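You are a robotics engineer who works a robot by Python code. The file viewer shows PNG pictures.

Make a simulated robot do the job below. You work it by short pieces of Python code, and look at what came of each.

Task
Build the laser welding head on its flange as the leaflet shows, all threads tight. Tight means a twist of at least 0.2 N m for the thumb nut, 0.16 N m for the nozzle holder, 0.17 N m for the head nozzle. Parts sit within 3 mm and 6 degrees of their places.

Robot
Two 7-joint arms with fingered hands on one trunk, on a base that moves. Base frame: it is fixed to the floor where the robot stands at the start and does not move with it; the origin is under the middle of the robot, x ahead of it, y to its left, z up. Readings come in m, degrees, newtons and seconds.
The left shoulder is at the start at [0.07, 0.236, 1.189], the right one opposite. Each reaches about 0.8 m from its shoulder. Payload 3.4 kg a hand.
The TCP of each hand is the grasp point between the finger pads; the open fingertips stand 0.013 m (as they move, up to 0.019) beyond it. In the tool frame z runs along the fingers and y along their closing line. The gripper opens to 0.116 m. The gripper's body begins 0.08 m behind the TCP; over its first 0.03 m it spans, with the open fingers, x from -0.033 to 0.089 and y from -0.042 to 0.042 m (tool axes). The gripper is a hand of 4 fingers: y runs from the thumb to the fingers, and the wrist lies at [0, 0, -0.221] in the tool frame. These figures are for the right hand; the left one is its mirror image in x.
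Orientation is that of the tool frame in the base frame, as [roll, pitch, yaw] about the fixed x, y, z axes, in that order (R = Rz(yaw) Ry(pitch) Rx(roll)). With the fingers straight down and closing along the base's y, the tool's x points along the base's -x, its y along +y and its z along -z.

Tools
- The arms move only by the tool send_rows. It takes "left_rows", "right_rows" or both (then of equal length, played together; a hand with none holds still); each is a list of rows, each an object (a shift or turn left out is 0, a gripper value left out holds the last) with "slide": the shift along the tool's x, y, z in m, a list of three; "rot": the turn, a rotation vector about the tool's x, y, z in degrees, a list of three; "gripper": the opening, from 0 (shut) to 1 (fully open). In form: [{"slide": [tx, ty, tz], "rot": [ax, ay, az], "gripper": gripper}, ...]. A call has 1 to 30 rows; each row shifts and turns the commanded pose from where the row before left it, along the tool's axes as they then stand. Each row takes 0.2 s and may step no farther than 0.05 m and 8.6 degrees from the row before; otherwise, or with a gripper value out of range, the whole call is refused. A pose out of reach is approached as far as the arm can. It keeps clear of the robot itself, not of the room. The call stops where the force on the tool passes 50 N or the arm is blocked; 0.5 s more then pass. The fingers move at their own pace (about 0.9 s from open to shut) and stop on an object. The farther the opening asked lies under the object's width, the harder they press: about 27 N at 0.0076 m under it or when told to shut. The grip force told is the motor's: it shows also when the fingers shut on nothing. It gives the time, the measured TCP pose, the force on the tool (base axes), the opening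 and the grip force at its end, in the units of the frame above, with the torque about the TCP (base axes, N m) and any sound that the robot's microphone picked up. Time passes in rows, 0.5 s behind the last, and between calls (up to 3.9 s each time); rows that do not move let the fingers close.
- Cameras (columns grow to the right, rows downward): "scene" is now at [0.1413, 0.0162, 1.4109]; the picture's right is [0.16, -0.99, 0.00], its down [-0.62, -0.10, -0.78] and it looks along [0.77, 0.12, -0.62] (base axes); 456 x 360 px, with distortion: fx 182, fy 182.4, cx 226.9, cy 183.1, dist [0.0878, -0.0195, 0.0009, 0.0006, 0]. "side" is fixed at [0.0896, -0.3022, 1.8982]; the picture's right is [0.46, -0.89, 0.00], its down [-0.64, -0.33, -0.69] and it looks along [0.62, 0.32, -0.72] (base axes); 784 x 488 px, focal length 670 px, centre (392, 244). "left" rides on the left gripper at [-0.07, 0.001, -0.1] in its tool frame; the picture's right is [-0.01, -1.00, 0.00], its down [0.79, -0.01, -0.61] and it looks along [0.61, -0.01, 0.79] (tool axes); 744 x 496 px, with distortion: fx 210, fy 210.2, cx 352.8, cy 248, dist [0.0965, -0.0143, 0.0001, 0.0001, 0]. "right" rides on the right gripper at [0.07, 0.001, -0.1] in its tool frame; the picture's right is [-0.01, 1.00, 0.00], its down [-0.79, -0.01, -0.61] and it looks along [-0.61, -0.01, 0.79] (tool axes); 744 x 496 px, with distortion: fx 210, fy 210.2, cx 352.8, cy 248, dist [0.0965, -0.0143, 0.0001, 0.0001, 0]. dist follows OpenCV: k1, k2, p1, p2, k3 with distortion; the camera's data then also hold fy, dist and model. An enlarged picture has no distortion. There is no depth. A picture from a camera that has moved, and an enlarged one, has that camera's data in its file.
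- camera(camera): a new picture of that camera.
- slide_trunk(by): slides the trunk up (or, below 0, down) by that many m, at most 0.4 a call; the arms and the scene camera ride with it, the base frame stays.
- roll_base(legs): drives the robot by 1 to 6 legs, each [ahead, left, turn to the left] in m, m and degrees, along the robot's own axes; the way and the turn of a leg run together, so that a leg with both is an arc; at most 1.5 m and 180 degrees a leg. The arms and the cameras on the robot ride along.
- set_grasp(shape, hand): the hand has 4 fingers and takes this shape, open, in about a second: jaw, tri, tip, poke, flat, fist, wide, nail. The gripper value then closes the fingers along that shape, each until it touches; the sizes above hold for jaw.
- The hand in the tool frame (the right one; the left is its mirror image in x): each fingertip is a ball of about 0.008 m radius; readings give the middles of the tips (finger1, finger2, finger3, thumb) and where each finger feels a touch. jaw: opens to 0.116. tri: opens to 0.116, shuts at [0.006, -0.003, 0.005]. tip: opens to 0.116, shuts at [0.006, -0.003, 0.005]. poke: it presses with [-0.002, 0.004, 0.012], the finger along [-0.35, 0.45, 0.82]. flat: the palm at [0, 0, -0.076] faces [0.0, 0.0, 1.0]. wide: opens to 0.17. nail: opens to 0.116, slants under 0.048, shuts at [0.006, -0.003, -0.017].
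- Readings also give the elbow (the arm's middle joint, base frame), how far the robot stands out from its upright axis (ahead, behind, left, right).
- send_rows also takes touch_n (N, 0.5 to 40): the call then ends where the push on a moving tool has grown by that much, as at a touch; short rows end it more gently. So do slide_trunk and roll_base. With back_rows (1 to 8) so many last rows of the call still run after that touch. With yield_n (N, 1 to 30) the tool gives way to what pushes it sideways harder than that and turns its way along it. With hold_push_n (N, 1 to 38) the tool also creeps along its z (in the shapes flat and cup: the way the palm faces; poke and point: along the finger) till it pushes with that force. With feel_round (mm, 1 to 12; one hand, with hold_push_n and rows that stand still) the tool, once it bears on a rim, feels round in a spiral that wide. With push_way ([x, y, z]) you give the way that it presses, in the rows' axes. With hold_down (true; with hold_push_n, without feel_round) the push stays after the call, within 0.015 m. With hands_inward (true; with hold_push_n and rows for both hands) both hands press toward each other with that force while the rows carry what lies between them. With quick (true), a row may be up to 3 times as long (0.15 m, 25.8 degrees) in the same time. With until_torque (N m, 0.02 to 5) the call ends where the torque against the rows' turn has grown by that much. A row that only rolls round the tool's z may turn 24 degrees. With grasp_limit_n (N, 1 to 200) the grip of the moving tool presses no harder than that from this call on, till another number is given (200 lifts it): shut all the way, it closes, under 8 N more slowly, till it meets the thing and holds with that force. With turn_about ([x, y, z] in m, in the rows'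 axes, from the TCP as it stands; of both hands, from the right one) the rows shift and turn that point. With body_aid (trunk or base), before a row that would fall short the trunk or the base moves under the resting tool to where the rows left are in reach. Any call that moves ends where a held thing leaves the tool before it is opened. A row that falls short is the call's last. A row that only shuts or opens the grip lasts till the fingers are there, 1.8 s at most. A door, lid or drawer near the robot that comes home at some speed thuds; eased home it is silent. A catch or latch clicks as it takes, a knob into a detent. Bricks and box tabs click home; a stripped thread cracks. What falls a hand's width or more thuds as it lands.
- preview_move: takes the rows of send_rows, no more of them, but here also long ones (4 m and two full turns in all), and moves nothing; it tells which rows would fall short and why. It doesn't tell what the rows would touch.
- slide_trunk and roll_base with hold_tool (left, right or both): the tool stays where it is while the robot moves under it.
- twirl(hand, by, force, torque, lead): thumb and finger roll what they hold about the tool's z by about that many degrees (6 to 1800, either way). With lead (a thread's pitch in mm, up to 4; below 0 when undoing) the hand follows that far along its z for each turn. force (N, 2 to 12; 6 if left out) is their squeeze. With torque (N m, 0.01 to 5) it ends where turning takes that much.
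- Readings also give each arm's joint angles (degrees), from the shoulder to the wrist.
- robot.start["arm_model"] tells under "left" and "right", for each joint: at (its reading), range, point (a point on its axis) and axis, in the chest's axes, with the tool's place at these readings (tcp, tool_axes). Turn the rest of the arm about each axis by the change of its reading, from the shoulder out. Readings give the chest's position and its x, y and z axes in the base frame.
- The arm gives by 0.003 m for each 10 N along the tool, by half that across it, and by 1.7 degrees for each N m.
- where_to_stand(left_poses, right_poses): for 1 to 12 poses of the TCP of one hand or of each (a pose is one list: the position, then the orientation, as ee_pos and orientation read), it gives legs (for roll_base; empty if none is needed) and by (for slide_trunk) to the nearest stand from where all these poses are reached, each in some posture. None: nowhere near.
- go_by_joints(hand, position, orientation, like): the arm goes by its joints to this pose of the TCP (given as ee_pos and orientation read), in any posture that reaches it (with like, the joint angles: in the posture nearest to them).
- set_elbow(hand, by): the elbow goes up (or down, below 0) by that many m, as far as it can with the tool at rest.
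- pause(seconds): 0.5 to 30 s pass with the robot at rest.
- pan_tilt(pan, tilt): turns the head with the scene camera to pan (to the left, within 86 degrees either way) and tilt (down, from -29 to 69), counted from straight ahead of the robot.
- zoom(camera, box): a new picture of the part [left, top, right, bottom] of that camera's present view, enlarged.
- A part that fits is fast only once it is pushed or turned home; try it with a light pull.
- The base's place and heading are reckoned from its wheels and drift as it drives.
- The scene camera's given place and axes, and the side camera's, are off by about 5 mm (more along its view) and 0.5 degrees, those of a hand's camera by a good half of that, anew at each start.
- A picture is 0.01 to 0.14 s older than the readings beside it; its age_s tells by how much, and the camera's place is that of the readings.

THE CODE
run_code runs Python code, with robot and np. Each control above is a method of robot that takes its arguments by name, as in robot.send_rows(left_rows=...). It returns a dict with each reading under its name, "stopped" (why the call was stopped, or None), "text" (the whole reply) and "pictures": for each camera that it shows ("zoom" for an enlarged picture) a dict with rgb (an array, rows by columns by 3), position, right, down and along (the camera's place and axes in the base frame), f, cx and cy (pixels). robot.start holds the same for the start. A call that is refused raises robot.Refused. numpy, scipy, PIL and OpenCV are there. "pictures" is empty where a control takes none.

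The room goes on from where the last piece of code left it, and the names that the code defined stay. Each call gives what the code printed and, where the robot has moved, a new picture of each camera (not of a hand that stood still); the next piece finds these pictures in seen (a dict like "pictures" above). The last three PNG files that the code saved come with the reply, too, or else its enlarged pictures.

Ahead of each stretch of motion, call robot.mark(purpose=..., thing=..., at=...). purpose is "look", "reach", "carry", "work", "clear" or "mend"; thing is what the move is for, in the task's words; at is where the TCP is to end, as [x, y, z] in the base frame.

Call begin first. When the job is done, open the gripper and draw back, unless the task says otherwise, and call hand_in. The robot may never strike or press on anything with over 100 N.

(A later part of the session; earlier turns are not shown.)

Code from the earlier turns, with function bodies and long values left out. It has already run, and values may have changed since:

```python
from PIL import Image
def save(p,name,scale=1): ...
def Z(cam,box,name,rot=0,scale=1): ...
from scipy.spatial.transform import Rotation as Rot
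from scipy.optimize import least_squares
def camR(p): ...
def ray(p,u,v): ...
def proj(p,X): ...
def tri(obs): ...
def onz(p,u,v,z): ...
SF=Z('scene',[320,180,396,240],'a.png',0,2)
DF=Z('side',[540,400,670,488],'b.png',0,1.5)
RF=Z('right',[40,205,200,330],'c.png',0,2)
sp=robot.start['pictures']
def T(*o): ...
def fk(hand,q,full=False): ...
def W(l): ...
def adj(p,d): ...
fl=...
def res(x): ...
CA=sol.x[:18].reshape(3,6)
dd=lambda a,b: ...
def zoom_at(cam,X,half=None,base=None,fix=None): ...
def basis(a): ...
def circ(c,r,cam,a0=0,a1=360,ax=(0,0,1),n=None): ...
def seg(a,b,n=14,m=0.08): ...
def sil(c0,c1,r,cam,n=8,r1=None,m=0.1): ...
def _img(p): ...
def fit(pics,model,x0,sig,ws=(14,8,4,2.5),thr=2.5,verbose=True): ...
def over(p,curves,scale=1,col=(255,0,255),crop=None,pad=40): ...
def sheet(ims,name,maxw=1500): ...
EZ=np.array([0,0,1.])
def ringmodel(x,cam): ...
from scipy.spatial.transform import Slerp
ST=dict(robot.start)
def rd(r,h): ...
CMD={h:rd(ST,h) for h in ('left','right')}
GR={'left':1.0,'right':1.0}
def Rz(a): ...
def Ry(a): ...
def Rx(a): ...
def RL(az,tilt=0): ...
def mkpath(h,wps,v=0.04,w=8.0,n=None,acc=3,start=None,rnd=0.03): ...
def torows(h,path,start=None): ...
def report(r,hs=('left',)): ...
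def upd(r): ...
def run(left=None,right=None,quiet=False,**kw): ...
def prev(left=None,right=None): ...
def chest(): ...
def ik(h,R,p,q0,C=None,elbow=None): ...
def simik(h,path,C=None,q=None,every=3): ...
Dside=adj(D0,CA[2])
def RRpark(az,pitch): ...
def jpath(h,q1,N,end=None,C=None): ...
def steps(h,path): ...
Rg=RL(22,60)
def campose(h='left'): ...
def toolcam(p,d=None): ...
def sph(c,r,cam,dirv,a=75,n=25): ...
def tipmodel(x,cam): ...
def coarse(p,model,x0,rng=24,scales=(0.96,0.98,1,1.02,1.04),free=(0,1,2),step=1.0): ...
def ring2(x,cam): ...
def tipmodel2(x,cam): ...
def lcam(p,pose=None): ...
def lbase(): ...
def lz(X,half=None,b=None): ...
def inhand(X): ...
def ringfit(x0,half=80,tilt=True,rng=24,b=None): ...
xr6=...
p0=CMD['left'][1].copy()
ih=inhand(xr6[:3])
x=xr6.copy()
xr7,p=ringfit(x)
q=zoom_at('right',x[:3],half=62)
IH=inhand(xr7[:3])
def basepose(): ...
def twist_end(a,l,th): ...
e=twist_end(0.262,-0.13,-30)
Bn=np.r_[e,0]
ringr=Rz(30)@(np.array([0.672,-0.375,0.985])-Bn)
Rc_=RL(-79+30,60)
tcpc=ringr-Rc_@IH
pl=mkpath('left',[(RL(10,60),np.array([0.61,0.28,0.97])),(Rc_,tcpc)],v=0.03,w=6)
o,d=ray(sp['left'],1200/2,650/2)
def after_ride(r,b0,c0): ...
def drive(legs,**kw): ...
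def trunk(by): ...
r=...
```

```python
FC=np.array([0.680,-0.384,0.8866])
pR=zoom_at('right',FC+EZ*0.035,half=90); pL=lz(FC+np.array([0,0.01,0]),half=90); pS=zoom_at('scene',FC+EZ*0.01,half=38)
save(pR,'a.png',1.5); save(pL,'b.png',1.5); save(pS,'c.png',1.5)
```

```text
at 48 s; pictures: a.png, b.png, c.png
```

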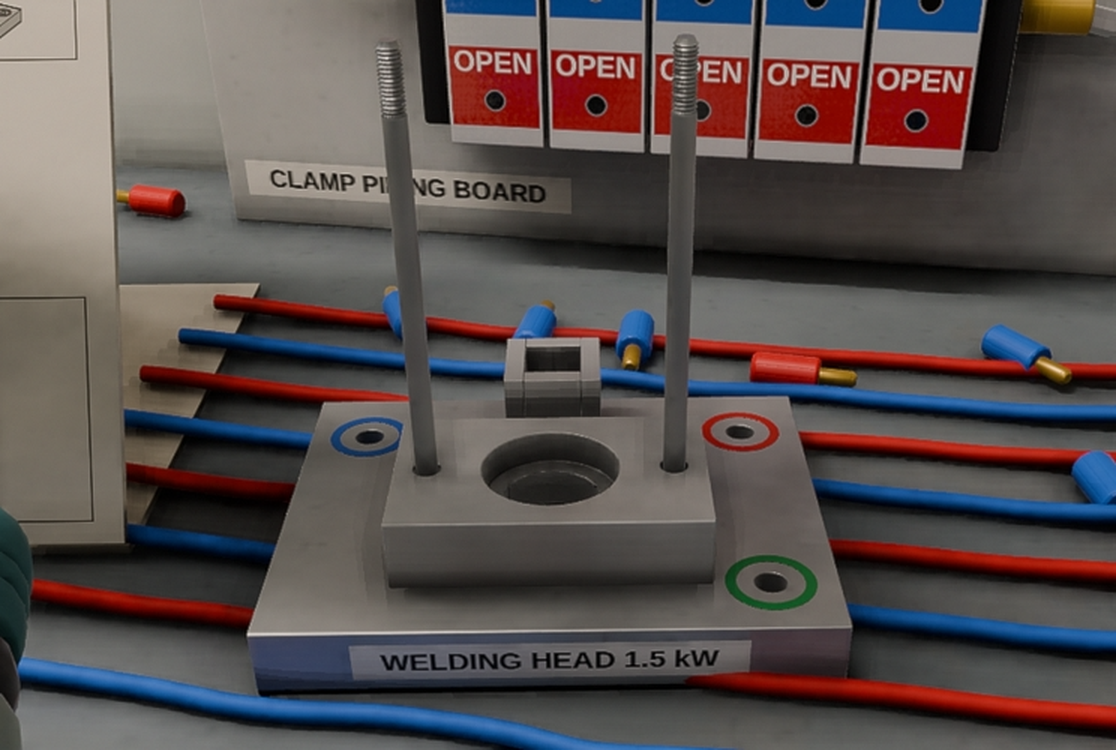

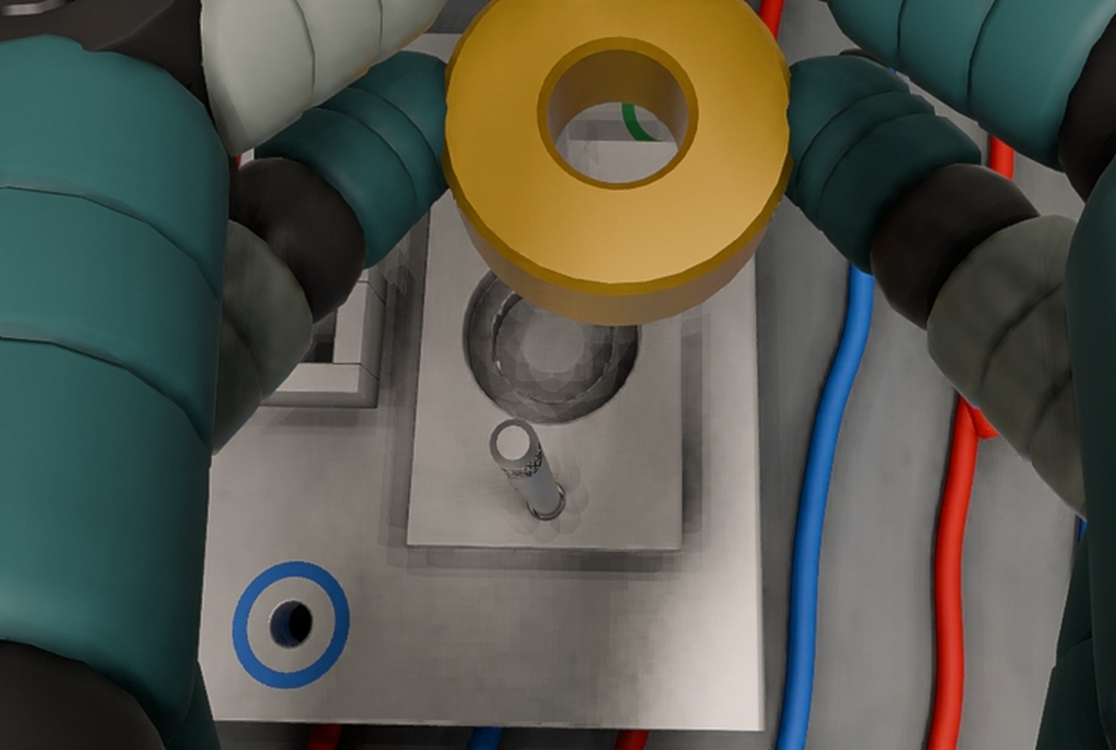

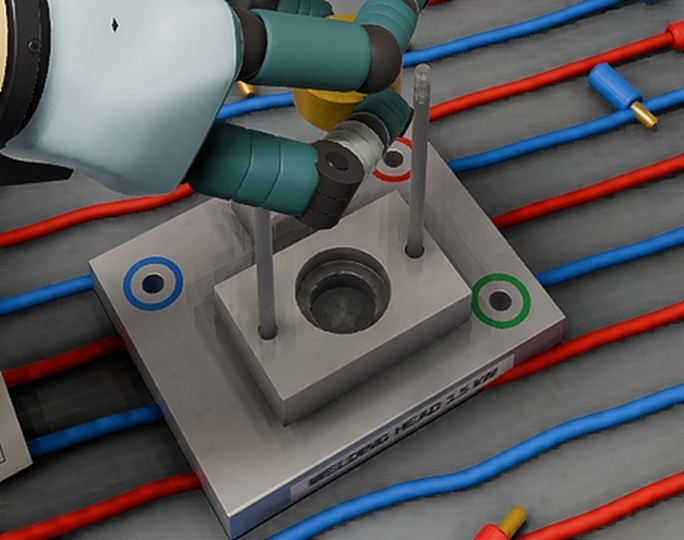

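```python
def pose6(x): return Rz(np.degrees(x[3]))@Rot.from_rotvec([x[4],x[5],0]).as_matrix(),np.array(x[:3])
FD=dict(a=.042,b=.027,hb=.020,x1=.040,x2=.080,w=.075,tp=.016,hr=.112,px=.054,py=.0575,gx=-.003,gy=-.063,s0=.041,s1=.068,sw=.0137,sh=.006,rr=.0186,rd=.009,ry=.033)
def fpts(D):
    a,b,hb=D['a'],D['b'],D['hb']
    return dict(rodLtop=(0,D['ry'],D['hr']),rodRtop=(0,-D['ry'],D['hr']),rodLbase=(0,D['ry'],0),rodRbase=(0,-D['ry'],0),pblue=(D['px'],D['py'],-hb),pred=(D['px'],-D['py'],-hb),pgreen=(D['gx'],D['gy'],-hb),
     cFL=(-D['x1'],D['w'],-hb),cFR=(-D['x1'],-D['w'],-hb),cBL=(D['x2'],D['w'],-hb),cBR=(D['x2'],-D['w'],-hb),bFL=(-b,a,0),bFR=(-b,-a,0),bBL=(b,a,0),bBR=(b,-a,0),
     sFL=(D['s0'],D['sw'],D['sh']),sFR=(D['s0'],-D['sw'],D['sh']),sBL=(D['s1'],D['sw'],D['sh']),sBR=(D['s1'],-D['sw'],D['sh']),dFL=(-D['x1'],D['w'],-hb-D['tp']),dFR=(-D['x1'],-D['w'],-hb-D['tp']))
views=[adj(SF,CA[0]),adj(RF,CA[1]),adj(DF,CA[2]),pR,pL,pS]
ob=[]
for k,o in fl.items():
    if k!='leafTL':
        for c,p,sc,u,v in o:
            if not k.endswith('top'): ob.append((k,c,u/sc,v/sc))
ob+=[('rodLtop',2,596/1.5,207/1.5),('rodRtop',2,980/1.5,304/1.5)]
for k,u,v in [('rodLtop',387,42),('rodRtop',685,37),('rodLbase',426,470),('rodRbase',674,466),('pblue',369,437),('pred',741,432),('pgreen',771,582),('cFL',247,633),('cFR',852,627),('cBL',323,402),('cBR',789,396),('bFL',382,526),('bFR',716,521),('sFL',503,380),('sFR',600,380),('sBL',506,338),('sBR',599,338),('dFL',258,692),('dFR',848,686)]: ob.append((k,3,u/1.5,v/1.5))
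for k,u,v in [('rodLtop',512,441),('rodLbase',545,501),('pblue',291,624),('cFL',765,730),('bFL',683,549),('bBL',406,544),('sFL',360,393)]: ob.append((k,4,u/1.5,v/1.5))
for k,u,v in [('rodRtop',423,69),('rodLbase',267,332),('rodRbase',414,251),('pblue',153,283),('pgreen',500,300),('pred',393,158),('cFL',229,516),('cFR',565,319),('cBL',88,262),('bFL',283,400),('bFR',472,292),('bBL',214,284)]: ob.append((k,5,u/1.5,v/1.5))
keys=[k for k in FD if k not in('ry','rr','rd')]
def res(x):
    D=dict(FD);D.update(zip(keys,x[36:]));F=fpts(D);r=[]
    for k,c,u,v in ob:
        R,t=pose6(x[6*c:6*c+6]); r+=list(proj(views[c],t+R@np.array(F[k]))[0]-[u,v])
    for c in range(6): r+=list(x[6*c+4:6*c+6]/0.005)
    return np.array(r)
x0=np.r_[np.tile([0.68,-0.384,0.8866,np.radians(10.8),0,0],6),[FD[k] for k in keys]]
so=least_squares(res,x0,loss='soft_l1',x_scale=0.01); print(np.median(abs(so.fun)),abs(so.fun).max())
FD.update(zip(keys,so.x[36:])); print({k:round(v*1000,2) for k,v in FD.items()})
FP=so.x[:36].reshape(6,6); print(np.c_[FP[:,:3]*1000,np.degrees(FP[:,3:])])
```

```text
0.3155488141580597 2.0965219626467615
{'a': np.float64(41.75), 'b': np.float64(26.93), 'hb': np.float64(19.7), 'x1': np.float64(44.78), 'x2': np.float64(74.57), 'w': np.float64(74.74), 'tp': np.float64(18.9), 'hr': np.float64(110.74), 'px': np.float64(52.05), 'py': np.float64(57.17), 'gx': np.float64(-26.02), 'gy': np.float64(-57.07), 's0': np.float64(37.99), 's1': np.float64(65.59), 'sw': np.float64(13.98), 'sh': np.float64(6.36), 'rr': 18.6, 'rd': 9.0, 'ry': 33.0}
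[[ 678.2886 -382.4644  888.6717   10.4532   -0.0282    0.0795]
 [ 680.1117 -383.2331  887.4353   10.2924    0.1571    0.1565]
 [ 677.8445 -383.8252  891.0438   10.5628   -0.1479    0.1299]
 [ 685.7674 -380.5447  889.7929   10.3821    0.0022    0.1107]
 [ 682.7246 -383.537   889.514    10.0873    0.2474   -0.0743]
 [ 674.2578 -382.1189  895.5225   10.0667   -0.0708    0.089 ]]
at 48 s; pictures: none, as the robot has not moved
```

```python
def boxedges(x0,x1,y0,y1,z0,z1,C,n=14,bottom=True,vert=True):
    """visible edges of a box seen from local point C"""
    o=[]; vis={'x0':C[0]<x0,'x1':C[0]>x1,'y0':C[1]<y0,'y1':C[1]>y1}
    S={'x0':((x0,y0),(x0,y1)),'x1':((x1,y0),(x1,y1)),'y0':((x0,y0),(x1,y0)),'y1':((x0,y1),(x1,y1))}
    for k,(p,q) in S.items():
        if C[2]>z1 or vis[k]: o.append(seg((*p,z1),(*q,z1),n))
        if bottom and vis[k]: o.append(seg((*p,z0),(*q,z0),n))
    if vert:
        for kx,x in (('x0',x0),('x1',x1)):
            for ky,y in (('y0',y0),('y1',y1)):
                if vis[kx] or vis[ky]: o.append(seg((x,y,z0),(x,y,z1),5,0.15))
    return o
def place(x,cam,fn):
    R,t=pose6(x); 
    if '_C' not in cam or cam.get('_k')!=fn.__name__: cam['_C']=R.T@(np.array(cam['position'])-t); cam['_k']=fn.__name__
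    return [c@R.T+t for c in fn(cam['_C'],{'position':R.T@(np.array(cam['position'])-t)},x[6:])]
FD.update(a=.042,b=.027,hb=.020,x1=.045,x2=.075,w=.075,ro=0.0115,ri=0.0092,rh=0.004,rrod=0.003)
FK=['hb','px','py','gx','gy','ro','ri','rh','rr','hr','s0','s1','sw','sh','rrod','ry']
LEVEL=[0.0]   # height of the stack's top over the boss
def flange_local(C,cam,ex=()):
    D=dict(FD); D.update(zip(FK,ex)); hb=D['hb']; o=[]
    o+=boxedges(-D['x1'],D['x2'],-D['w'],D['w'],-hb-0.016,-hb,C,n=24,bottom=False,vert=False)
    for c in ((D['px'],D['py']),(D['px'],-D['py']),(D['gx'],D['gy'])):
        for r_ in (D['ro'],D['ri']): o.append(circ((*c,-hb),r_,cam,0,345,n=24))
    if LEVEL[0]==0:
        o+=boxedges(-D['b'],D['b'],-D['a'],D['a'],-hb,0,C,bottom=False); o.append(circ((0,0,0),D['rr'],cam,0,352,n=45))
    for y in (D['ry'],-D['ry']):
        if LEVEL[0]<0.085: o+=sil((0,y,LEVEL[0]+0.003),(0,y,0.088),D['rrod'],cam,n=12)
    return o
def flmodel(x,cam): return place(x,cam,flange_local)
def fresh(p): 
    for k in('_C','_k'): p.pop(k,None)
    return p
ex=np.array([FD[k] for k in FK]); out=[]
for c in (3,4,5,2):
    p=fresh(views[c]); sg=np.r_[0.003,0.003,0.003,0.01,0.004,0.004,[0.0005]*len(FK)]; sg[-1]=0
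    x=fit([p],flmodel,np.r_[FP[c],ex],sg,ws=(4,3,2)); out.append(x); print(x[:3]*1000,np.degrees(x[3:6]),dict(zip(FK,np.round(x[6:]*1000,2).tolist())))
sheet([over(views[c],flmodel(x,views[c])) for c,x in zip((3,4),out)],'a.png')
```

```text
fit: inl 379/399 med 0.12 px
[ 686.0158 -380.5339  889.5699] [10.4101  0.0249 -0.1143] {'hb': 20.03, 'px': 52.36, 'py': 57.09, 'gx': -25.41, 'gy': -57.14, 'ro': 11.82, 'ri': 9.0, 'rh': 4.0, 'rr': 18.33, 'hr': 110.74, 's0': 37.99, 's1': 65.59, 'sw': 13.98, 'sh': 6.36, 'rrod': 3.0, 'ry': 33.0}
  fit: inl 220/399 med 0.22 px
[ 682.7833 -383.5257  889.5224] [10.068   0.279  -0.1907] {'hb': 20.06, 'px': 52.09, 'py': 57.09, 'gx': -25.94, 'gy': -57.67, 'ro': 11.92, 'ri': 9.05, 'rh': 4.0, 'rr': 18.47, 'hr': 110.74, 's0': 37.99, 's1': 65.59, 'sw': 13.98, 'sh': 6.36, 'rrod': 2.96, 'ry': 33.0}
  fit: inl 361/404 med 0.10 px
[ 674.1335 -382.2259  895.4536] [10.0624 -0.2631  0.0457] {'hb': 20.02, 'px': 52.27, 'py': 56.95, 'gx': -25.91, 'gy': -57.21, 'ro': 11.81, 'ri': 8.99, 'rh': 4.0, 'rr': 18.42, 'hr': 110.74, 's0': 37.99, 's1': 65.59, 'sw': 13.98, 'sh': 6.36, 'rrod': 2.92, 'ry': 33.0}
  fit: inl 299/404 med 0.13 px
[ 677.5906 -383.93    891.1184] [10.4812 -0.1375 -0.0908] {'hb': 20.11, 'px': 52.3, 'py': 57.09, 'gx': -26.02, 'gy': -57.07, 'ro': 11.91, 'ri': 9.04, 'rh': 4.0, 'rr': 18.53, 'hr': 110.74, 's0': 37.99, 's1': 65.59, 'sw': 13.98, 'sh': 6.36, 'rrod': 2.91, 'ry': 33.0}
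at 48 s; pictures: a.png
```

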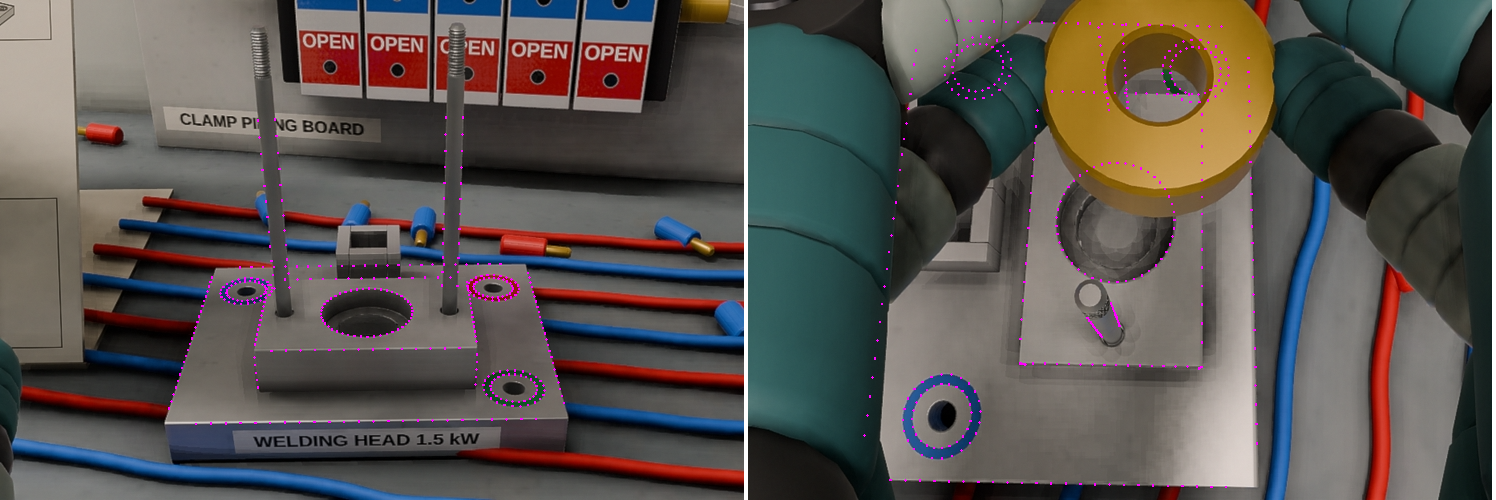

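```python
FD.update(px=.052,py=.057,gx=-.026,gy=-.057,ro=.01185,ri=.009,rr=.0185,rrod=.00295,hb=.020,s0=.038,s1=.066,sw=.014,sh=.006,hr=.111)
def flfit(p,x0,rng=0,ws=(5,3,2),tilt=0.004,sig=0.004):
    fresh(p); x=np.array(x0[:6],float)
    if rng: x=coarse(p,flmodel,x,rng=rng,scales=(0.98,0.99,1,1.01,1.02))
    x=fit([p],flmodel,x,[sig,sig,sig,0.02,tilt,tilt],ws=ws); print('  flange',x[:3]*1000,np.degrees(x[3:6])); return x
FL=flfit(views[4],out[1][:6]); FR=flfit(views[3],out[0][:6])
def FW(v,x=None):
    x=FL if x is None else x; return x[:3]+Rz(np.degrees(x[3]))@np.array(v,float)
xr=xr7.copy(); xr[:3]=CMD['left'][1]+CMD['left'][0]@IH; xr[7:]=0; xr8,p=ringfit(xr); IH=inhand(xr8[:3])
Rp_=RL(np.degrees(FL[3])-90,60)
robot.mark(purpose='carry',thing='brass collar (step 2)',at=[float(a) for a in FW([0,0,0.016])-Rp_@IH])
w=[(Rp_,FW([0,0.002,0.145])-Rp_@IH),(Rp_,FW([0,0.002,0.05])-Rp_@IH),(Rp_,FW([0,0,0.026])-Rp_@IH)]
pl=mkpath('left',w,v=0.008,w=2,rnd=0.006,acc=2); print(len(pl)); simik('left',pl,every=8)
r=run(left=pl,touch_n=6)
```

```text
fit: inl 214/399 med 0.30 px
  flange [ 682.7839 -383.5042  889.7198] [10.0806  0.2795 -0.2317]
  fit: inl 377/399 med 0.24 px
  flange [ 686.2114 -380.5175  889.5525] [10.4713 -0.0065 -0.156 ]
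  fit: inl 179/203 med 0.24 px
[ 669.9561 -380.5897 1044.511 ] tilt deg [0.0332 0.0041] in hand [13.709   0.9445  0.2334]
19
0 [ 0.673 -0.387  1.055] [  74.   63.  -90.  127. -135.   27.  -54.] e0.0 elb [0.63 0.1  1.21]
8 [ 0.683 -0.388  0.999] [  66.   60.  -91.  120. -142.   21.  -55.] e0.0 elb [0.63 0.1  1.19]
16 [ 0.683 -0.389  0.937] [  55.   56.  -88.  112. -153.   16.  -52.] e0.0 elb [0.63 0.09 1.15]
18 [ 0.683 -0.39   0.928] [  53.   55.  -87.  111. -155.   15.  -51.] e0.0 elb [0.62 0.08 1.14]
t 58.6 stopped None
  left [ 0.6822 -0.3911  0.9278] err [-0.8 -0.9  0.1] [-0.04  0.25 -0.01] F [-0.8, 0.2, -0.5] T [0.0, 0.02, -0.01] gap 0.0092 20.1 
   q [47.5, 55.3, -80.3, 111.8, -148.2, 17.5, -60.2] elb [0.6175, 0.0873, 1.128] chest z 1.2462
  > left joints allow a turn about the tool's z of: [130.0, -310.0]
at 59 s; pictures: scene, left, side, 095_zoom.png
```

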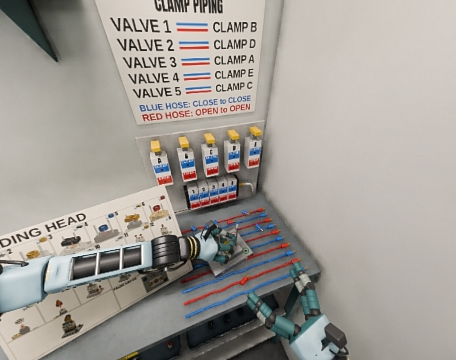

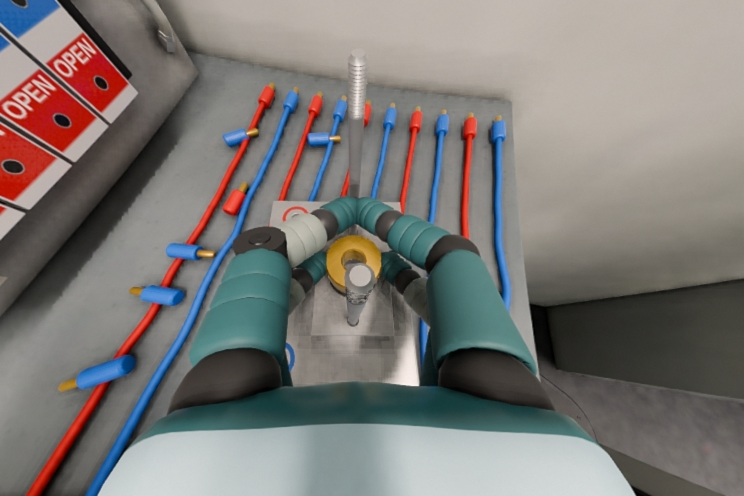

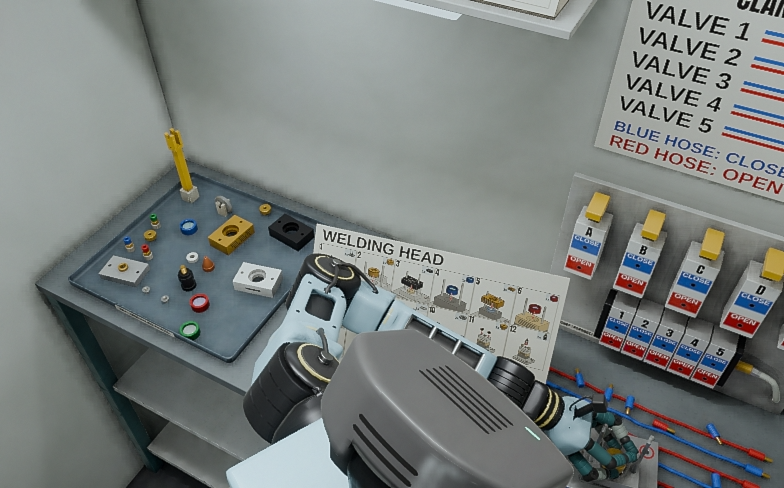

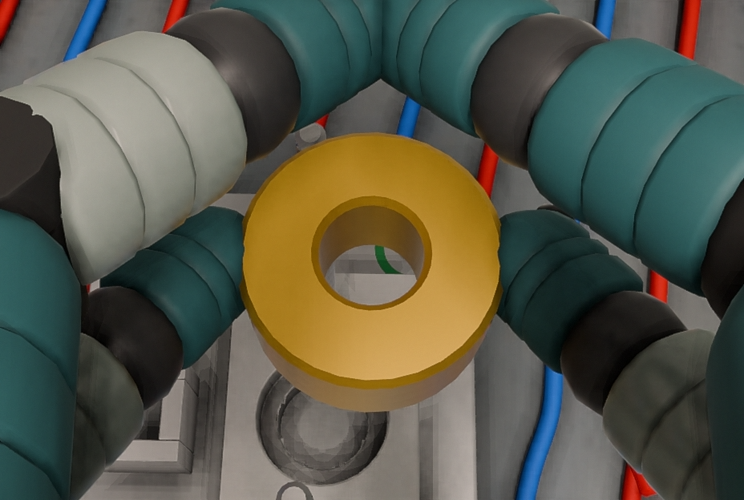

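```python
pL=lz(FW([0,0.004,0.0]),half=115); FL=flfit(pL,FL,rng=12)
xr=xr8.copy(); xr[:3]=CMD['left'][1]+CMD['left'][0]@IH
x=fit([pL],ring2,xr,[0.002,0.002,0.002,0,0,0,0,0.02,0.02],ws=(3,2)); print('ring',x[:3]*1000,np.degrees(x[7:]),inhand(x[:3])*1000)
def FLOC(X,x=None):
    x=FL if x is None else x; R,t=pose6(x); return R.T@(np.array(X)-t)
print('ring top in flange frame (left cam)',FLOC(x[:3])*1000); xL=x
pR=zoom_at('right',FW([0,0,0.005],FR),half=70); FR=flfit(pR,FR,rng=10)
def ringside(x,cam):
    c=x[:3];R,h,ri,ch=x[3:7]
    return [circ(c-EZ*ch,R,cam,-175,-30),circ(c-EZ*ch,R,cam,30,175),circ(c-EZ*(h-ch),R,cam,-80,80)]+sil(c-EZ*ch,c-EZ*(h-ch),R,cam,n=12)
x=np.r_[FW(FLOC(xL[:3]),FR),xL[3:7]]; x2=fit([pR],ringside,x,[0.0005,0.002,0.001,0,0,0,0],ws=(5,3,2)); print('ring top in flange frame (right cam)',FLOC(x2[:3],FR)*1000)
sheet([over(pL,flmodel(FL,pL)+ring2(xL,pL)),over(pR,flmodel(FR,pR)+ringside(x2,pR))],'a.png')
```

```text
fit: inl 125/399 med 0.36 px
  flange [ 682.9788 -383.2059  890.6761] [10.048   0.0435 -0.2919]
  fit: inl 139/203 med 0.29 px
ring [ 682.8201 -383.4628  915.9139] [ 0.7264 -0.753 ] [13.5582  0.9874  0.1065]
ring top in flange frame (left cam) [-0.0725 -0.2061 25.2386]
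  fit: inl 276/399 med 0.28 px
  flange [ 686.1674 -380.4292  889.5969] [10.4931 -0.0309 -0.0638]
  fit: inl 68/98 med 0.49 px
ring top in flange frame (right cam) [ 0.9226 -0.1811 25.1232]
at 64 s; pictures: a.png
```

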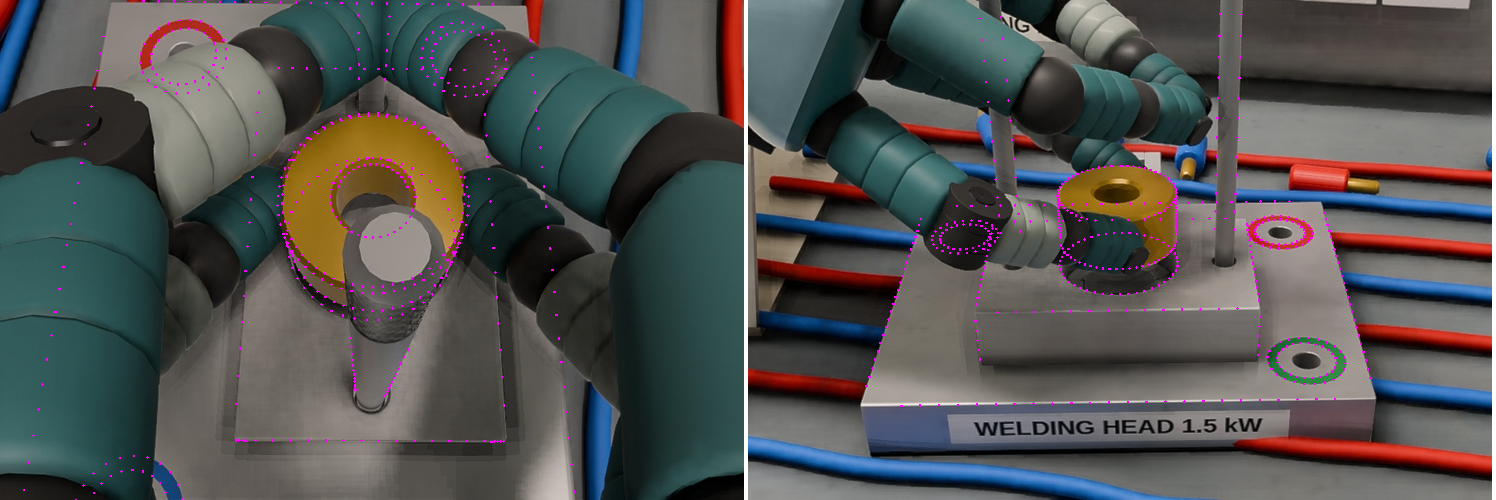

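```python
def line(h,d,step,g=None,R=None):
    R0_,p0=CMD[h]; n=max(1,int(np.ceil(np.linalg.norm(d)/step-1e-6))); g=GR[h] if g is None else g
    return [(R0_ if R is None else R,p0+np.array(d)*(i+1)/n,GR[h]+(g-GR[h])*(i+1)/n) for i in range(n)]
def FV(v): return Rz(np.degrees(FL[3]))@np.array(v,float)
R_,p0=CMD['left']; p1=p0+FV([0.0,0.0002,-0.003])
pl=[(R_,p1,0.0)]+[(R_,p1-EZ*d,0.0) for d in np.arange(0.0015,0.0111,0.0012)]
r=run(left=pl,touch_n=3); print(r.get('left_touch'))
pR=zoom_at('right',FW([0,0,0.005],FR),half=70); FR=flfit(pR,FR,rng=10)
x=np.r_[FW([0,0,0.0145],FR),xL[3:7]]; x=coarse(pR,ringside,x,rng=8,scales=(1,),free=(1,2)); x2=fit([pR],ringside,x,[0.0002,0.002,0.002,0,0,0,0],ws=(4,3,2)); print('ring top in flange frame (right cam)',FLOC(x2[:3],FR)*1000)
sheet([over(pR,ringside(x2,pR))],'a.png')
```

```text
t 68.7 stopped stopped in row 10 (left hand): the force on the tool changed by as much as was asked; the commanded pose now lies on the row's line, as far along as the tool got
  left [ 0.6842 -0.3907  0.9169] err [ 1.2 -0.7  3.3] [-0.11  0.03  0.23] F [1.2, -0.2, 3.0] T [-0.05, -0.04, 0.01] gap 0.0092 20.2 
   q [43.7, 54.1, -77.6, 109.9, -147.7, 16.8, -63.4] elb [0.6122, 0.0865, 1.1203] chest z 1.2476
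  > left joints allow a turn about the tool's z of: [130.0, -310.0]
  > stopped in row 10 (left hand): the force on the tool changed by as much as was asked; the commanded pose now lies on the row's line, as far along as the tool got
[None, [0.0185, 0.0191, 0.0069], [0.0193, -0.0168, 0.0039], None]
  fit: inl 273/399 med 0.29 px
  flange [ 686.157  -380.4747  889.617 ] [10.5153 -0.0291 -0.0297]
  fit: inl 58/98 med 0.62 px
ring top in flange frame (right cam) [ 0.113   0.2427 14.8067]
at 70 s; pictures: scene, left, side, a.png
```

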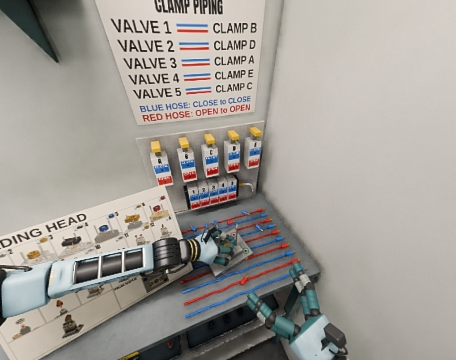

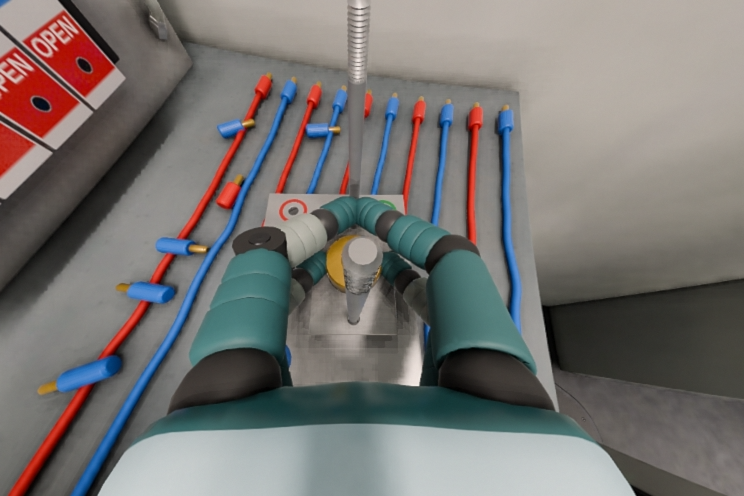

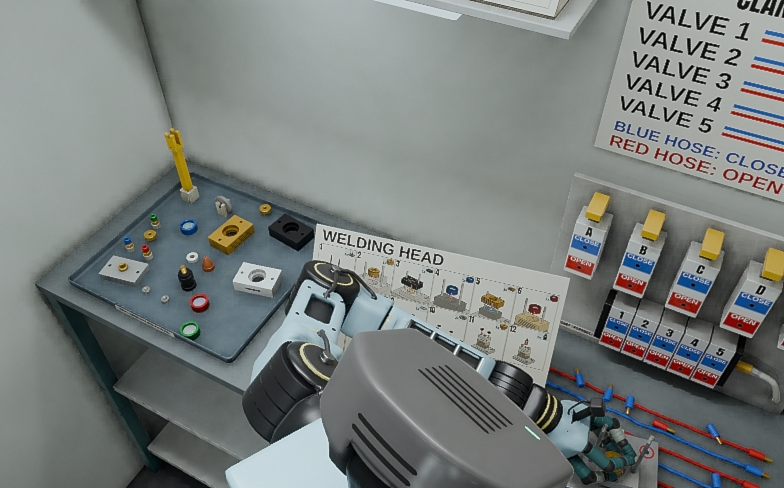

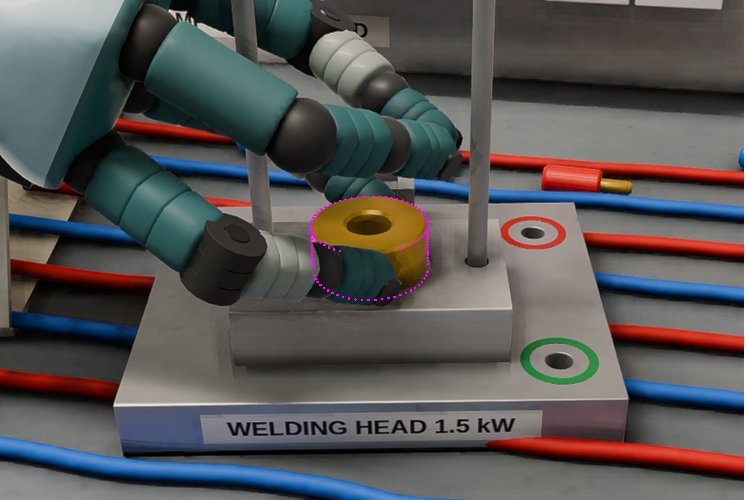

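```python
def run(left=None,right=None,quiet=False,**kw):
    paths={h:p for h,p in (('left',left),('right',right)) if p}
    N=len(next(iter(paths.values())))
    for i in range(0,N,30):
        st={h:CMD[h] for h in paths}
        a={h+'_rows':torows(h,p[i:i+30]) for h,p in paths.items()}
        r=robot.send_rows(**a,**kw); upd(r)
        for h,p in paths.items():
            ch=p[i:i+30]; e=ch[-1]; CMD[h]=(e[0],e[1]); GR[h]=e[2]
            R,pm=rd(r,h)
            if r['stopped']:
                import re
                m=re.search(r'row (\d+)',r['stopped']); k=min(int(m.group(1)),len(ch)) if m else len(ch)
                ch2=[(st[h][0],st[h][1],0)]+ch[:k]; GR[h]=ch[k-1][2]
                best=None
                for a_,b_ in zip(ch2[:-1],ch2[1:]):
                    for t in np.linspace(0,1,21):
                        q=a_[1]+(b_[1]-a_[1])*t; Rq=a_[0]@Rot.from_rotvec(Rot.from_matrix(a_[0].T@b_[0]).as_rotvec()*t).as_matrix()
                        c=np.linalg.norm(q-pm)+0.1*Rot.from_matrix(Rq.T@R).magnitude()
                        if best is None or c<best[0]: best=(c,Rq,q)
                CMD[h]=(best[1],best[2])
            if kw.get('hold_push_n') and not kw.get('feel_round'):
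                CMD[h]=(CMD[h][0],np.r_[CMD[h][1][:2],pm[2]])
            if np.linalg.norm(pm-CMD[h][1])>0.006 or kw.get('feel_round'):
                print('  (cmd reset to reading)',np.round((pm-CMD[h][1])*1000,1)); CMD[h]=(CMD[h][0],pm)
            if np.degrees(Rot.from_matrix(R.T@CMD[h][0]).magnitude())>2: print('  (orientation reset)'); CMD[h]=(R,CMD[h][1])
        if r['stopped']: break
    if not quiet or r['stopped']: report(r,list(paths))
    return r
CMD['left']=(R_,np.r_[p1[:2],0.9169])
robot.mark(purpose='clear',thing='brass collar (step 2)',at=[float(a) for a in CMD['left'][1]+EZ*0.14])
p0=CMD['left'][1].copy()
r=run(left=[(R_,p0+EZ*0.0003,0.35),(R_,p0+EZ*0.0006,0.35)]+[(R_,p0+EZ*0.0006,0.35)]*2); print(r['left_fingertips'],r.get('left_touch'))
pR=zoom_at('right',FW([0,0,0.005],FR),half=70)
sheet([over(pR,[])],'a.png')
```

```text
t 72.7 stopped None
  left [ 0.6833 -0.3906  0.9182] err [ 0.3 -0.6  0.7] [-0.04  0.2   0.07] F [0.2, -0.8, 0.6] T [0.03, 0.01, -0.01] gap 0.0407 0.1 
   q [43.9, 54.3, -77.6, 110.1, -147.5, 16.9, -63.4] elb [0.6127, 0.0885, 1.123] chest z 1.2476
  > left joints allow a turn about the tool's z of: [130.0, -310.0]
[[-0.0194, 0.0281, 0.0055], [0.0184, 0.0282, 0.0042], [0.0194, -0.0291, 0.004], [-0.0184, -0.0279, 0.0055]] None
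at 73 s; pictures: scene, left, side, a.png
```

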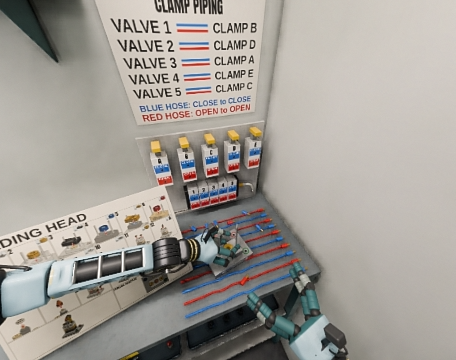

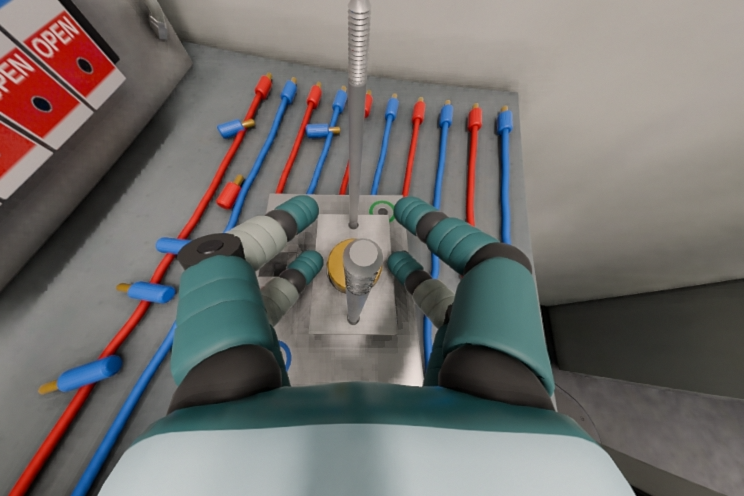

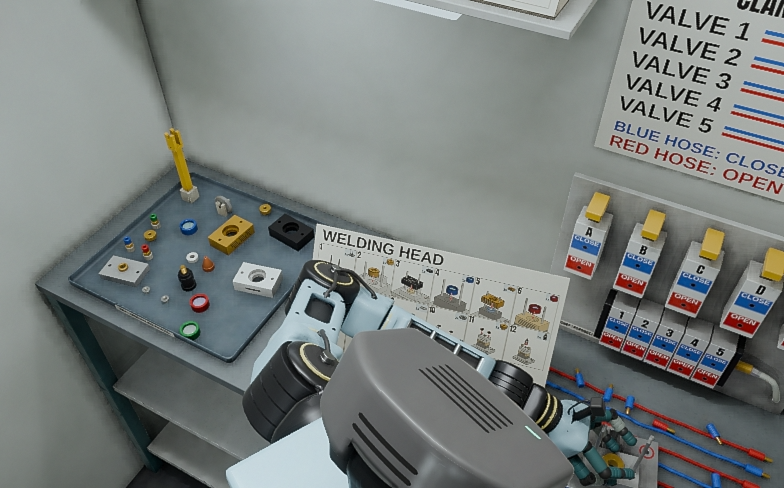

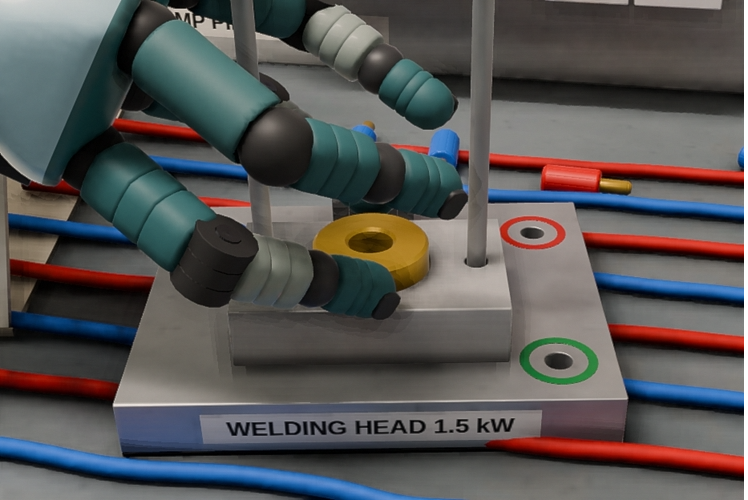

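```python
LF=dict(TL=np.array([0.746,0.185,1.114]),BL=np.array([0.601,0.160,0.853]),BR=np.array([0.672,-0.259,0.853]),TR=np.array([0.818,-0.232,1.114]))
_n=np.cross(LF['BR']-LF['BL'],LF['TL']-LF['BL']);_n/=np.linalg.norm(_n); _e=LF['BL']-LF['BR'];_e/=np.linalg.norm(_e); _u=np.cross(_n,-_e)
if _n[0]>0:_n=-_n
def sdbox(P,lo,hi):
    q=np.maximum(np.array(lo)-P,P-np.array(hi)); return np.linalg.norm(np.maximum(q,0),axis=1)+np.minimum(q.max(1),0)
OBS={'armtall':True,'stack':0.115}
def clearance(P,rad):
    Q=P-LF['BL']; up=(LF['TL']-LF['BL']);up=up-_e*(up@_e);Lh=np.linalg.norm(up);up/=Lh
    d={'leaflet':np.minimum(sdbox(np.c_[Q@_n,Q@_e,Q@up],[-0.01,-0.426,0],[0,0,Lh]),sdbox(np.c_[Q@np.cross(_e,EZ),Q@_e,P[:,2]],[0.12,-0.426,0.85],[0.26,0,1.02])),
       'wallL':0.765-P[:,1],'wallR':P[:,1]+0.665,'wallB':0.99-P[:,0],'bench':sdbox(P,[0.54,-0.7,0.80],[1,0.8,0.853]),'shelf':sdbox(P,[0.73,-0.2,1.5],[1,0.75,1.7]),
       'valves':sdbox(P,[0.86,-0.66,0.85],[1,-0.22,1.25])}
    Qf=(P-np.array([0.682,-0.383,0.889]))@Rz(10.2); d['stack']=sdbox(Qf,[-0.027,-0.042,-0.03],[0.027,0.042,OBS['stack']])
    if OBS['armtall']: d['yellowarm']=sdbox(P,[0.885,0.635,0.85],[0.918,0.668,1.047])
    return {k:(v-rad).min() for k,v in d.items()}
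def handpts(R,p,g,held=None):
    y=g*0.058+0.008; yk=min(0.064,0.036+0.45*y)
    L=[((sx*0.019,sy*y,0.004),0.009) for sx in(1,-1) for sy in(1,-1)]+[((sx*0.019,sy*yk,-0.038),0.013) for sx in(1,-1) for sy in(1,-1)]
    L+=[((0,sy*0.015,-0.105),0.036) for sy in(1,-1)]+[((0,0,-0.16),0.04),((0,0,-0.221),0.055),((-0.078,0,-0.108),0.017),((0.045,0,-0.11),0.018)]
    if held: L+=held
    return np.array([a for a,b in L])@R.T+p,np.array([b for a,b in L])
def armpts(q,C):
    pos,Rt,P,A=fk('left',q,True); P=P@C[0].T+C[1]
    return np.vstack([seg(P[1],P[3],5,0),seg(P[3],P[5],6,0)]),np.r_[[0.055]*4,0.06,0.06,[0.045]*5]
def chestat(b,z): return Rz(b[2]),np.array([b[0],b[1],z])
def check(items,q=None,held=None,show=True):
    """items: list of (R,p,g,C)"""
    q=np.array(q if q is not None else ST['left_joint angles'],float); worst={};emax=0;qs=[];dq=0
    for i,(R,p,g,C) in enumerate(items):
        qn,e,el=ik('left',R,p,q,C);dq=max(dq,abs(qn-q).max());q=qn;emax=max(emax,e);qs.append(q)
        for nm,(P,rad) in (('hand',handpts(R,p,g,held)),('arm',armpts(q,C))):
            for k,v in clearance(P,rad).items():
                if v<worst.get((nm,k),(9,))[0]: worst[(nm,k)]=(v,i)
    qs=np.array(qs)
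    if show: print('n',len(items),'ik err %.1f'%emax,'dq %.0f'%dq,'qmin',np.round(qs.min(0)),'qmax',np.round(qs.max(0)),'end',np.round(q),'\n  ',{k[0]+'-'+k[1]:(round(float(v[0]),3),v[1]) for k,v in worst.items() if v[0]<0.05})
    return q
def wC(path,C=None): C=C or chest(); return [(R,p,g,C) for R,p,g in path]
def ride(pose,b0,b1):
    M=Rz(b1[2]-b0[2]); return M@pose[0],M@(pose[1]-np.r_[b0[:2],0])+np.r_[b1[:2],0]
def driveitems(pose,g,b0,b1,z,n=6):
    return [(*ride(pose,b0,b0+(b1-b0)*t),g,chestat(b0+(b1-b0)*t,z)) for t in np.linspace(0,1,n)]
def leg(b1):
    b0=basepose(); b0[2]=np.degrees(np.arctan2(ST['chest axes'][0][1],ST['chest axes'][0][0]))*0.5+b0[2]*0.5
    d=Rz(-b0[2])[:2,:2]@(np.array(b1[:2])-b0[:2]); th=b1[2]-b0[2]
    if abs(th)<0.6: return [d[0],d[1],0.0]
    A=np.c_[twist_end(1,0,th),twist_end(0,1,th)]; a=np.linalg.solve(A,d); return [a[0],a[1],th]
for u,v in [(1000,233),(1300,372),(780,157)]: print('wall foot',onz(Dside,u/2,v/2,0.85))
b0=basepose(); bT=np.array([0.245,0.11,-30.]); zc=1.25
R_,p0=CMD['left']; az=np.degrees(FL[3])-90
pa=mkpath('left',[(R_,p0+FV([0,0.004,0.02]),0.4),(R_,p0+FV([0,0.05,0.10]),0.45),(RL(-50,25),np.array([0.635,-0.30,1.08]),0.57),(RL(-20,0),np.array([0.615,-0.27,1.09]),0.57)],v=0.03,w=7)
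q=check(wC(pa)); q=check(driveitems(pa[-1][:2],0.57,b0,bT,zc),q)
st=ride(pa[-1][:2],b0,bT); Rb=RL(81.2)
pb=mkpath('left',[(RL(20),np.array([0.655,0.17,1.09]),0.57),(RL(55),np.array([0.74,0.31,1.06])),(Rb,np.array([0.905,0.375,0.965])),(Rb,np.array([0.908,0.377,0.93]))],start=st)
q=check(wC(pb,chestat(bT,zc)),q)
```

```text
wall foot [1.0318 0.5601 0.85  ]
wall foot [1.009  0.3311 0.85  ]
wall foot [1.0292 0.7287 0.85  ]
n 19 ik err 0.0 dq 11 qmin [  46.   44.  -79.  111. -146.   17.  -67.] qmax [ 80.  72. -68. 139. -88. 107.  -5.] end [ 80.  44. -68. 121. -88. 107.  -5.] 
   {'hand-leaflet': (0.033, 0), 'hand-bench': (0.045, 0), 'hand-stack': (-0.007, 0)}
n 6 ik err 0.0 dq 1 qmin [ 80.  44. -68. 120. -89. 106.  -5.] qmax [ 80.  44. -68. 120. -89. 106.  -5.] end [ 80.  44. -68. 120. -89. 106.  -5.] 
   {}
n 19 ik err 0.0 dq 11 qmin [ 64.  45. -76.  69. -92.  78.  -3.] qmax [ 80. 102. -63. 137. -81. 106.  19.] end [ 64.  77. -76.  69. -91.  78.  13.] 
   {'hand-leaflet': (-0.0, 7), 'hand-wallB': (0.012, 18), 'arm-wallB': (0.037, 18)}
at 73 s; pictures: none, as the robot has not moved
```

```python
pa=mkpath('left',[(R_,p0+FV([0,0.004,0.02]),0.4),(R_,p0+FV([0,0.05,0.10]),0.45),(RL(-50,25),np.array([0.635,-0.30,1.09]),0.57),(RL(-20,0),np.array([0.62,-0.26,1.11]),0.57)],v=0.03,w=7)
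q=check(wC(pa)); q=check(driveitems(pa[-1][:2],0.57,b0,bT,zc),q)
st=ride(pa[-1][:2],b0,bT)
def topick(R,p,g,start=None,mid=None):
    st=start or CMD['left']; sl=Slerp([0,1],Rot.from_matrix([st[0],R]))
    w=[(sl(0.35).as_matrix(),np.array([0.662,0.16,1.125]),g),(sl(0.7).as_matrix(),np.array(mid if mid is not None else [0.71,0.30,1.11])),(R,p+np.array([-0.005,-0.003,0.05])),(R,p)]
    return mkpath('left',w,start=start)
pb=topick(Rb,np.array([0.908,0.377,0.925]),0.57,st)
q=check(wC(pb,chestat(bT,zc)),q)
```

```text
n 19 ik err 0.0 dq 11 qmin [  46.   46.  -79.  111. -146.   17.  -67.] qmax [ 83.  72. -67. 139. -85. 108.  -6.] end [ 83.  46. -67. 120. -85. 108.  -6.] 
   {'hand-leaflet': (0.033, 0), 'hand-bench': (0.045, 0), 'hand-stack': (-0.007, 0)}
n 6 ik err 0.0 dq 1 qmin [ 83.  45. -67. 120. -85. 108.  -6.] qmax [ 83.  45. -67. 120. -85. 108.  -6.] end [ 83.  45. -67. 120. -85. 108.  -6.] 
   {}
n 20 ik err 0.0 dq 10 qmin [ 65.  47. -78.  69. -92.  77.  -4.] qmax [ 83. 103. -61. 133. -77. 108.  17.] end [ 65.  76. -78.  69. -91.  77.  13.] 
   {'hand-leaflet': (0.017, 7), 'hand-wallB': (0.012, 19), 'arm-wallB': (0.037, 19)}
at 73 s; pictures: none, as the robot has not moved
```

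```python
def topick(R,p,g,start=None,mid=None):
    st=start or CMD['left']; sl=Slerp([0,1],Rot.from_matrix([st[0],R]))
    w=[(sl(0.4).as_matrix(),np.array([0.655,0.17,1.145]),g),(sl(0.7).as_matrix(),np.array(mid if mid is not None else [0.71,0.31,1.125])),(R,p+np.array([-0.005,-0.003,0.05])),(R,p)]
    return mkpath('left',w,start=start)
robot.mark(purpose='clear',thing='brass collar (step 2)',at=[0.62,-0.26,1.11])
r=run(left=pa)
pR=zoom_at('right',FW([0,0,0.005],FR),half=62); FR=flfit(pR,FR,rng=10)
x=np.r_[FW([0,0,0.009],FR),xL[3:7],0,0]
def ringtop(x,cam): return ring2(x,cam)[:4]
x2=fit([pR],ringtop,x,[0.0003,0.002,0.002,0,0,0,0,0.03,0.03],ws=(4,3,2)); print('collar top',FLOC(x2[:3],FR)*1000,np.degrees(x2[7:]))
im1=over(pR,ringtop(x2,pR),crop=True,pad=90)
robot.mark(purpose='reach',thing='black block (step 3)',at=[0.91,0.377,0.876])
r=drive([leg(bT)])
pb=topick(Rb,np.array([0.908,0.377,0.925]),0.57); check(wC(pb))
sheet([im1],'a.png')
```

```text
t 77.2 stopped None
  left [ 0.6213 -0.2604  1.1113] err [ 1.3 -0.4  1.3] [0.1  0.28 0.2 ] F [-0.4, 0.0, 0.9] T [-0.01, -0.01, -0.01] gap 0.065 0.0 
   q [91.2, 47.7, -74.4, 120.5, -80.6, 103.8, -5.6] elb [0.6618, 0.0318, 1.2556] chest z 1.2446
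  > left joints allow a turn about the tool's z of: [160.0, -180.0]
  fit: inl 345/399 med 0.30 px
  flange [ 686.2688 -380.5052  889.5376] [10.4618  0.0119 -0.1501]
  fit: inl 147/170 med 0.21 px
collar top [ 0.3423 -0.0412  8.2372] [-0.0624 -0.0421]
t 79.7 stopped None
  left [0.651  0.0425 1.1117] err [0. 0. 0.] [0.07 0.19 0.05] F [-0.1, 0.6, 0.1] T [0.03, -0.03, 0.0] gap 0.065 0.1 
   q [91.3, 47.8, -74.5, 120.5, -80.6, 103.7, -5.7] elb [0.6969, 0.3354, 1.2568] chest z 1.2449
  base [0.2475, 0.1105, -30.3] out [0.479, 0.263, 0.488, 0.465] [0.2481, 0.1097, 1.2449] -30.39
n 20 ik err 0.0 dq 10 qmin [ 74.  49. -89.  71. -90.  75.  -5.] qmax [ 95. 104. -69. 134. -71. 108.  21.] end [ 74.  78. -89.  71. -88.  75.  14.] 
   {'hand-leaflet': (0.032, 7), 'hand-wallB': (0.012, 19), 'arm-wallB': (0.037, 19)}
at 80 s; pictures: scene, right, left, side, a.png
```

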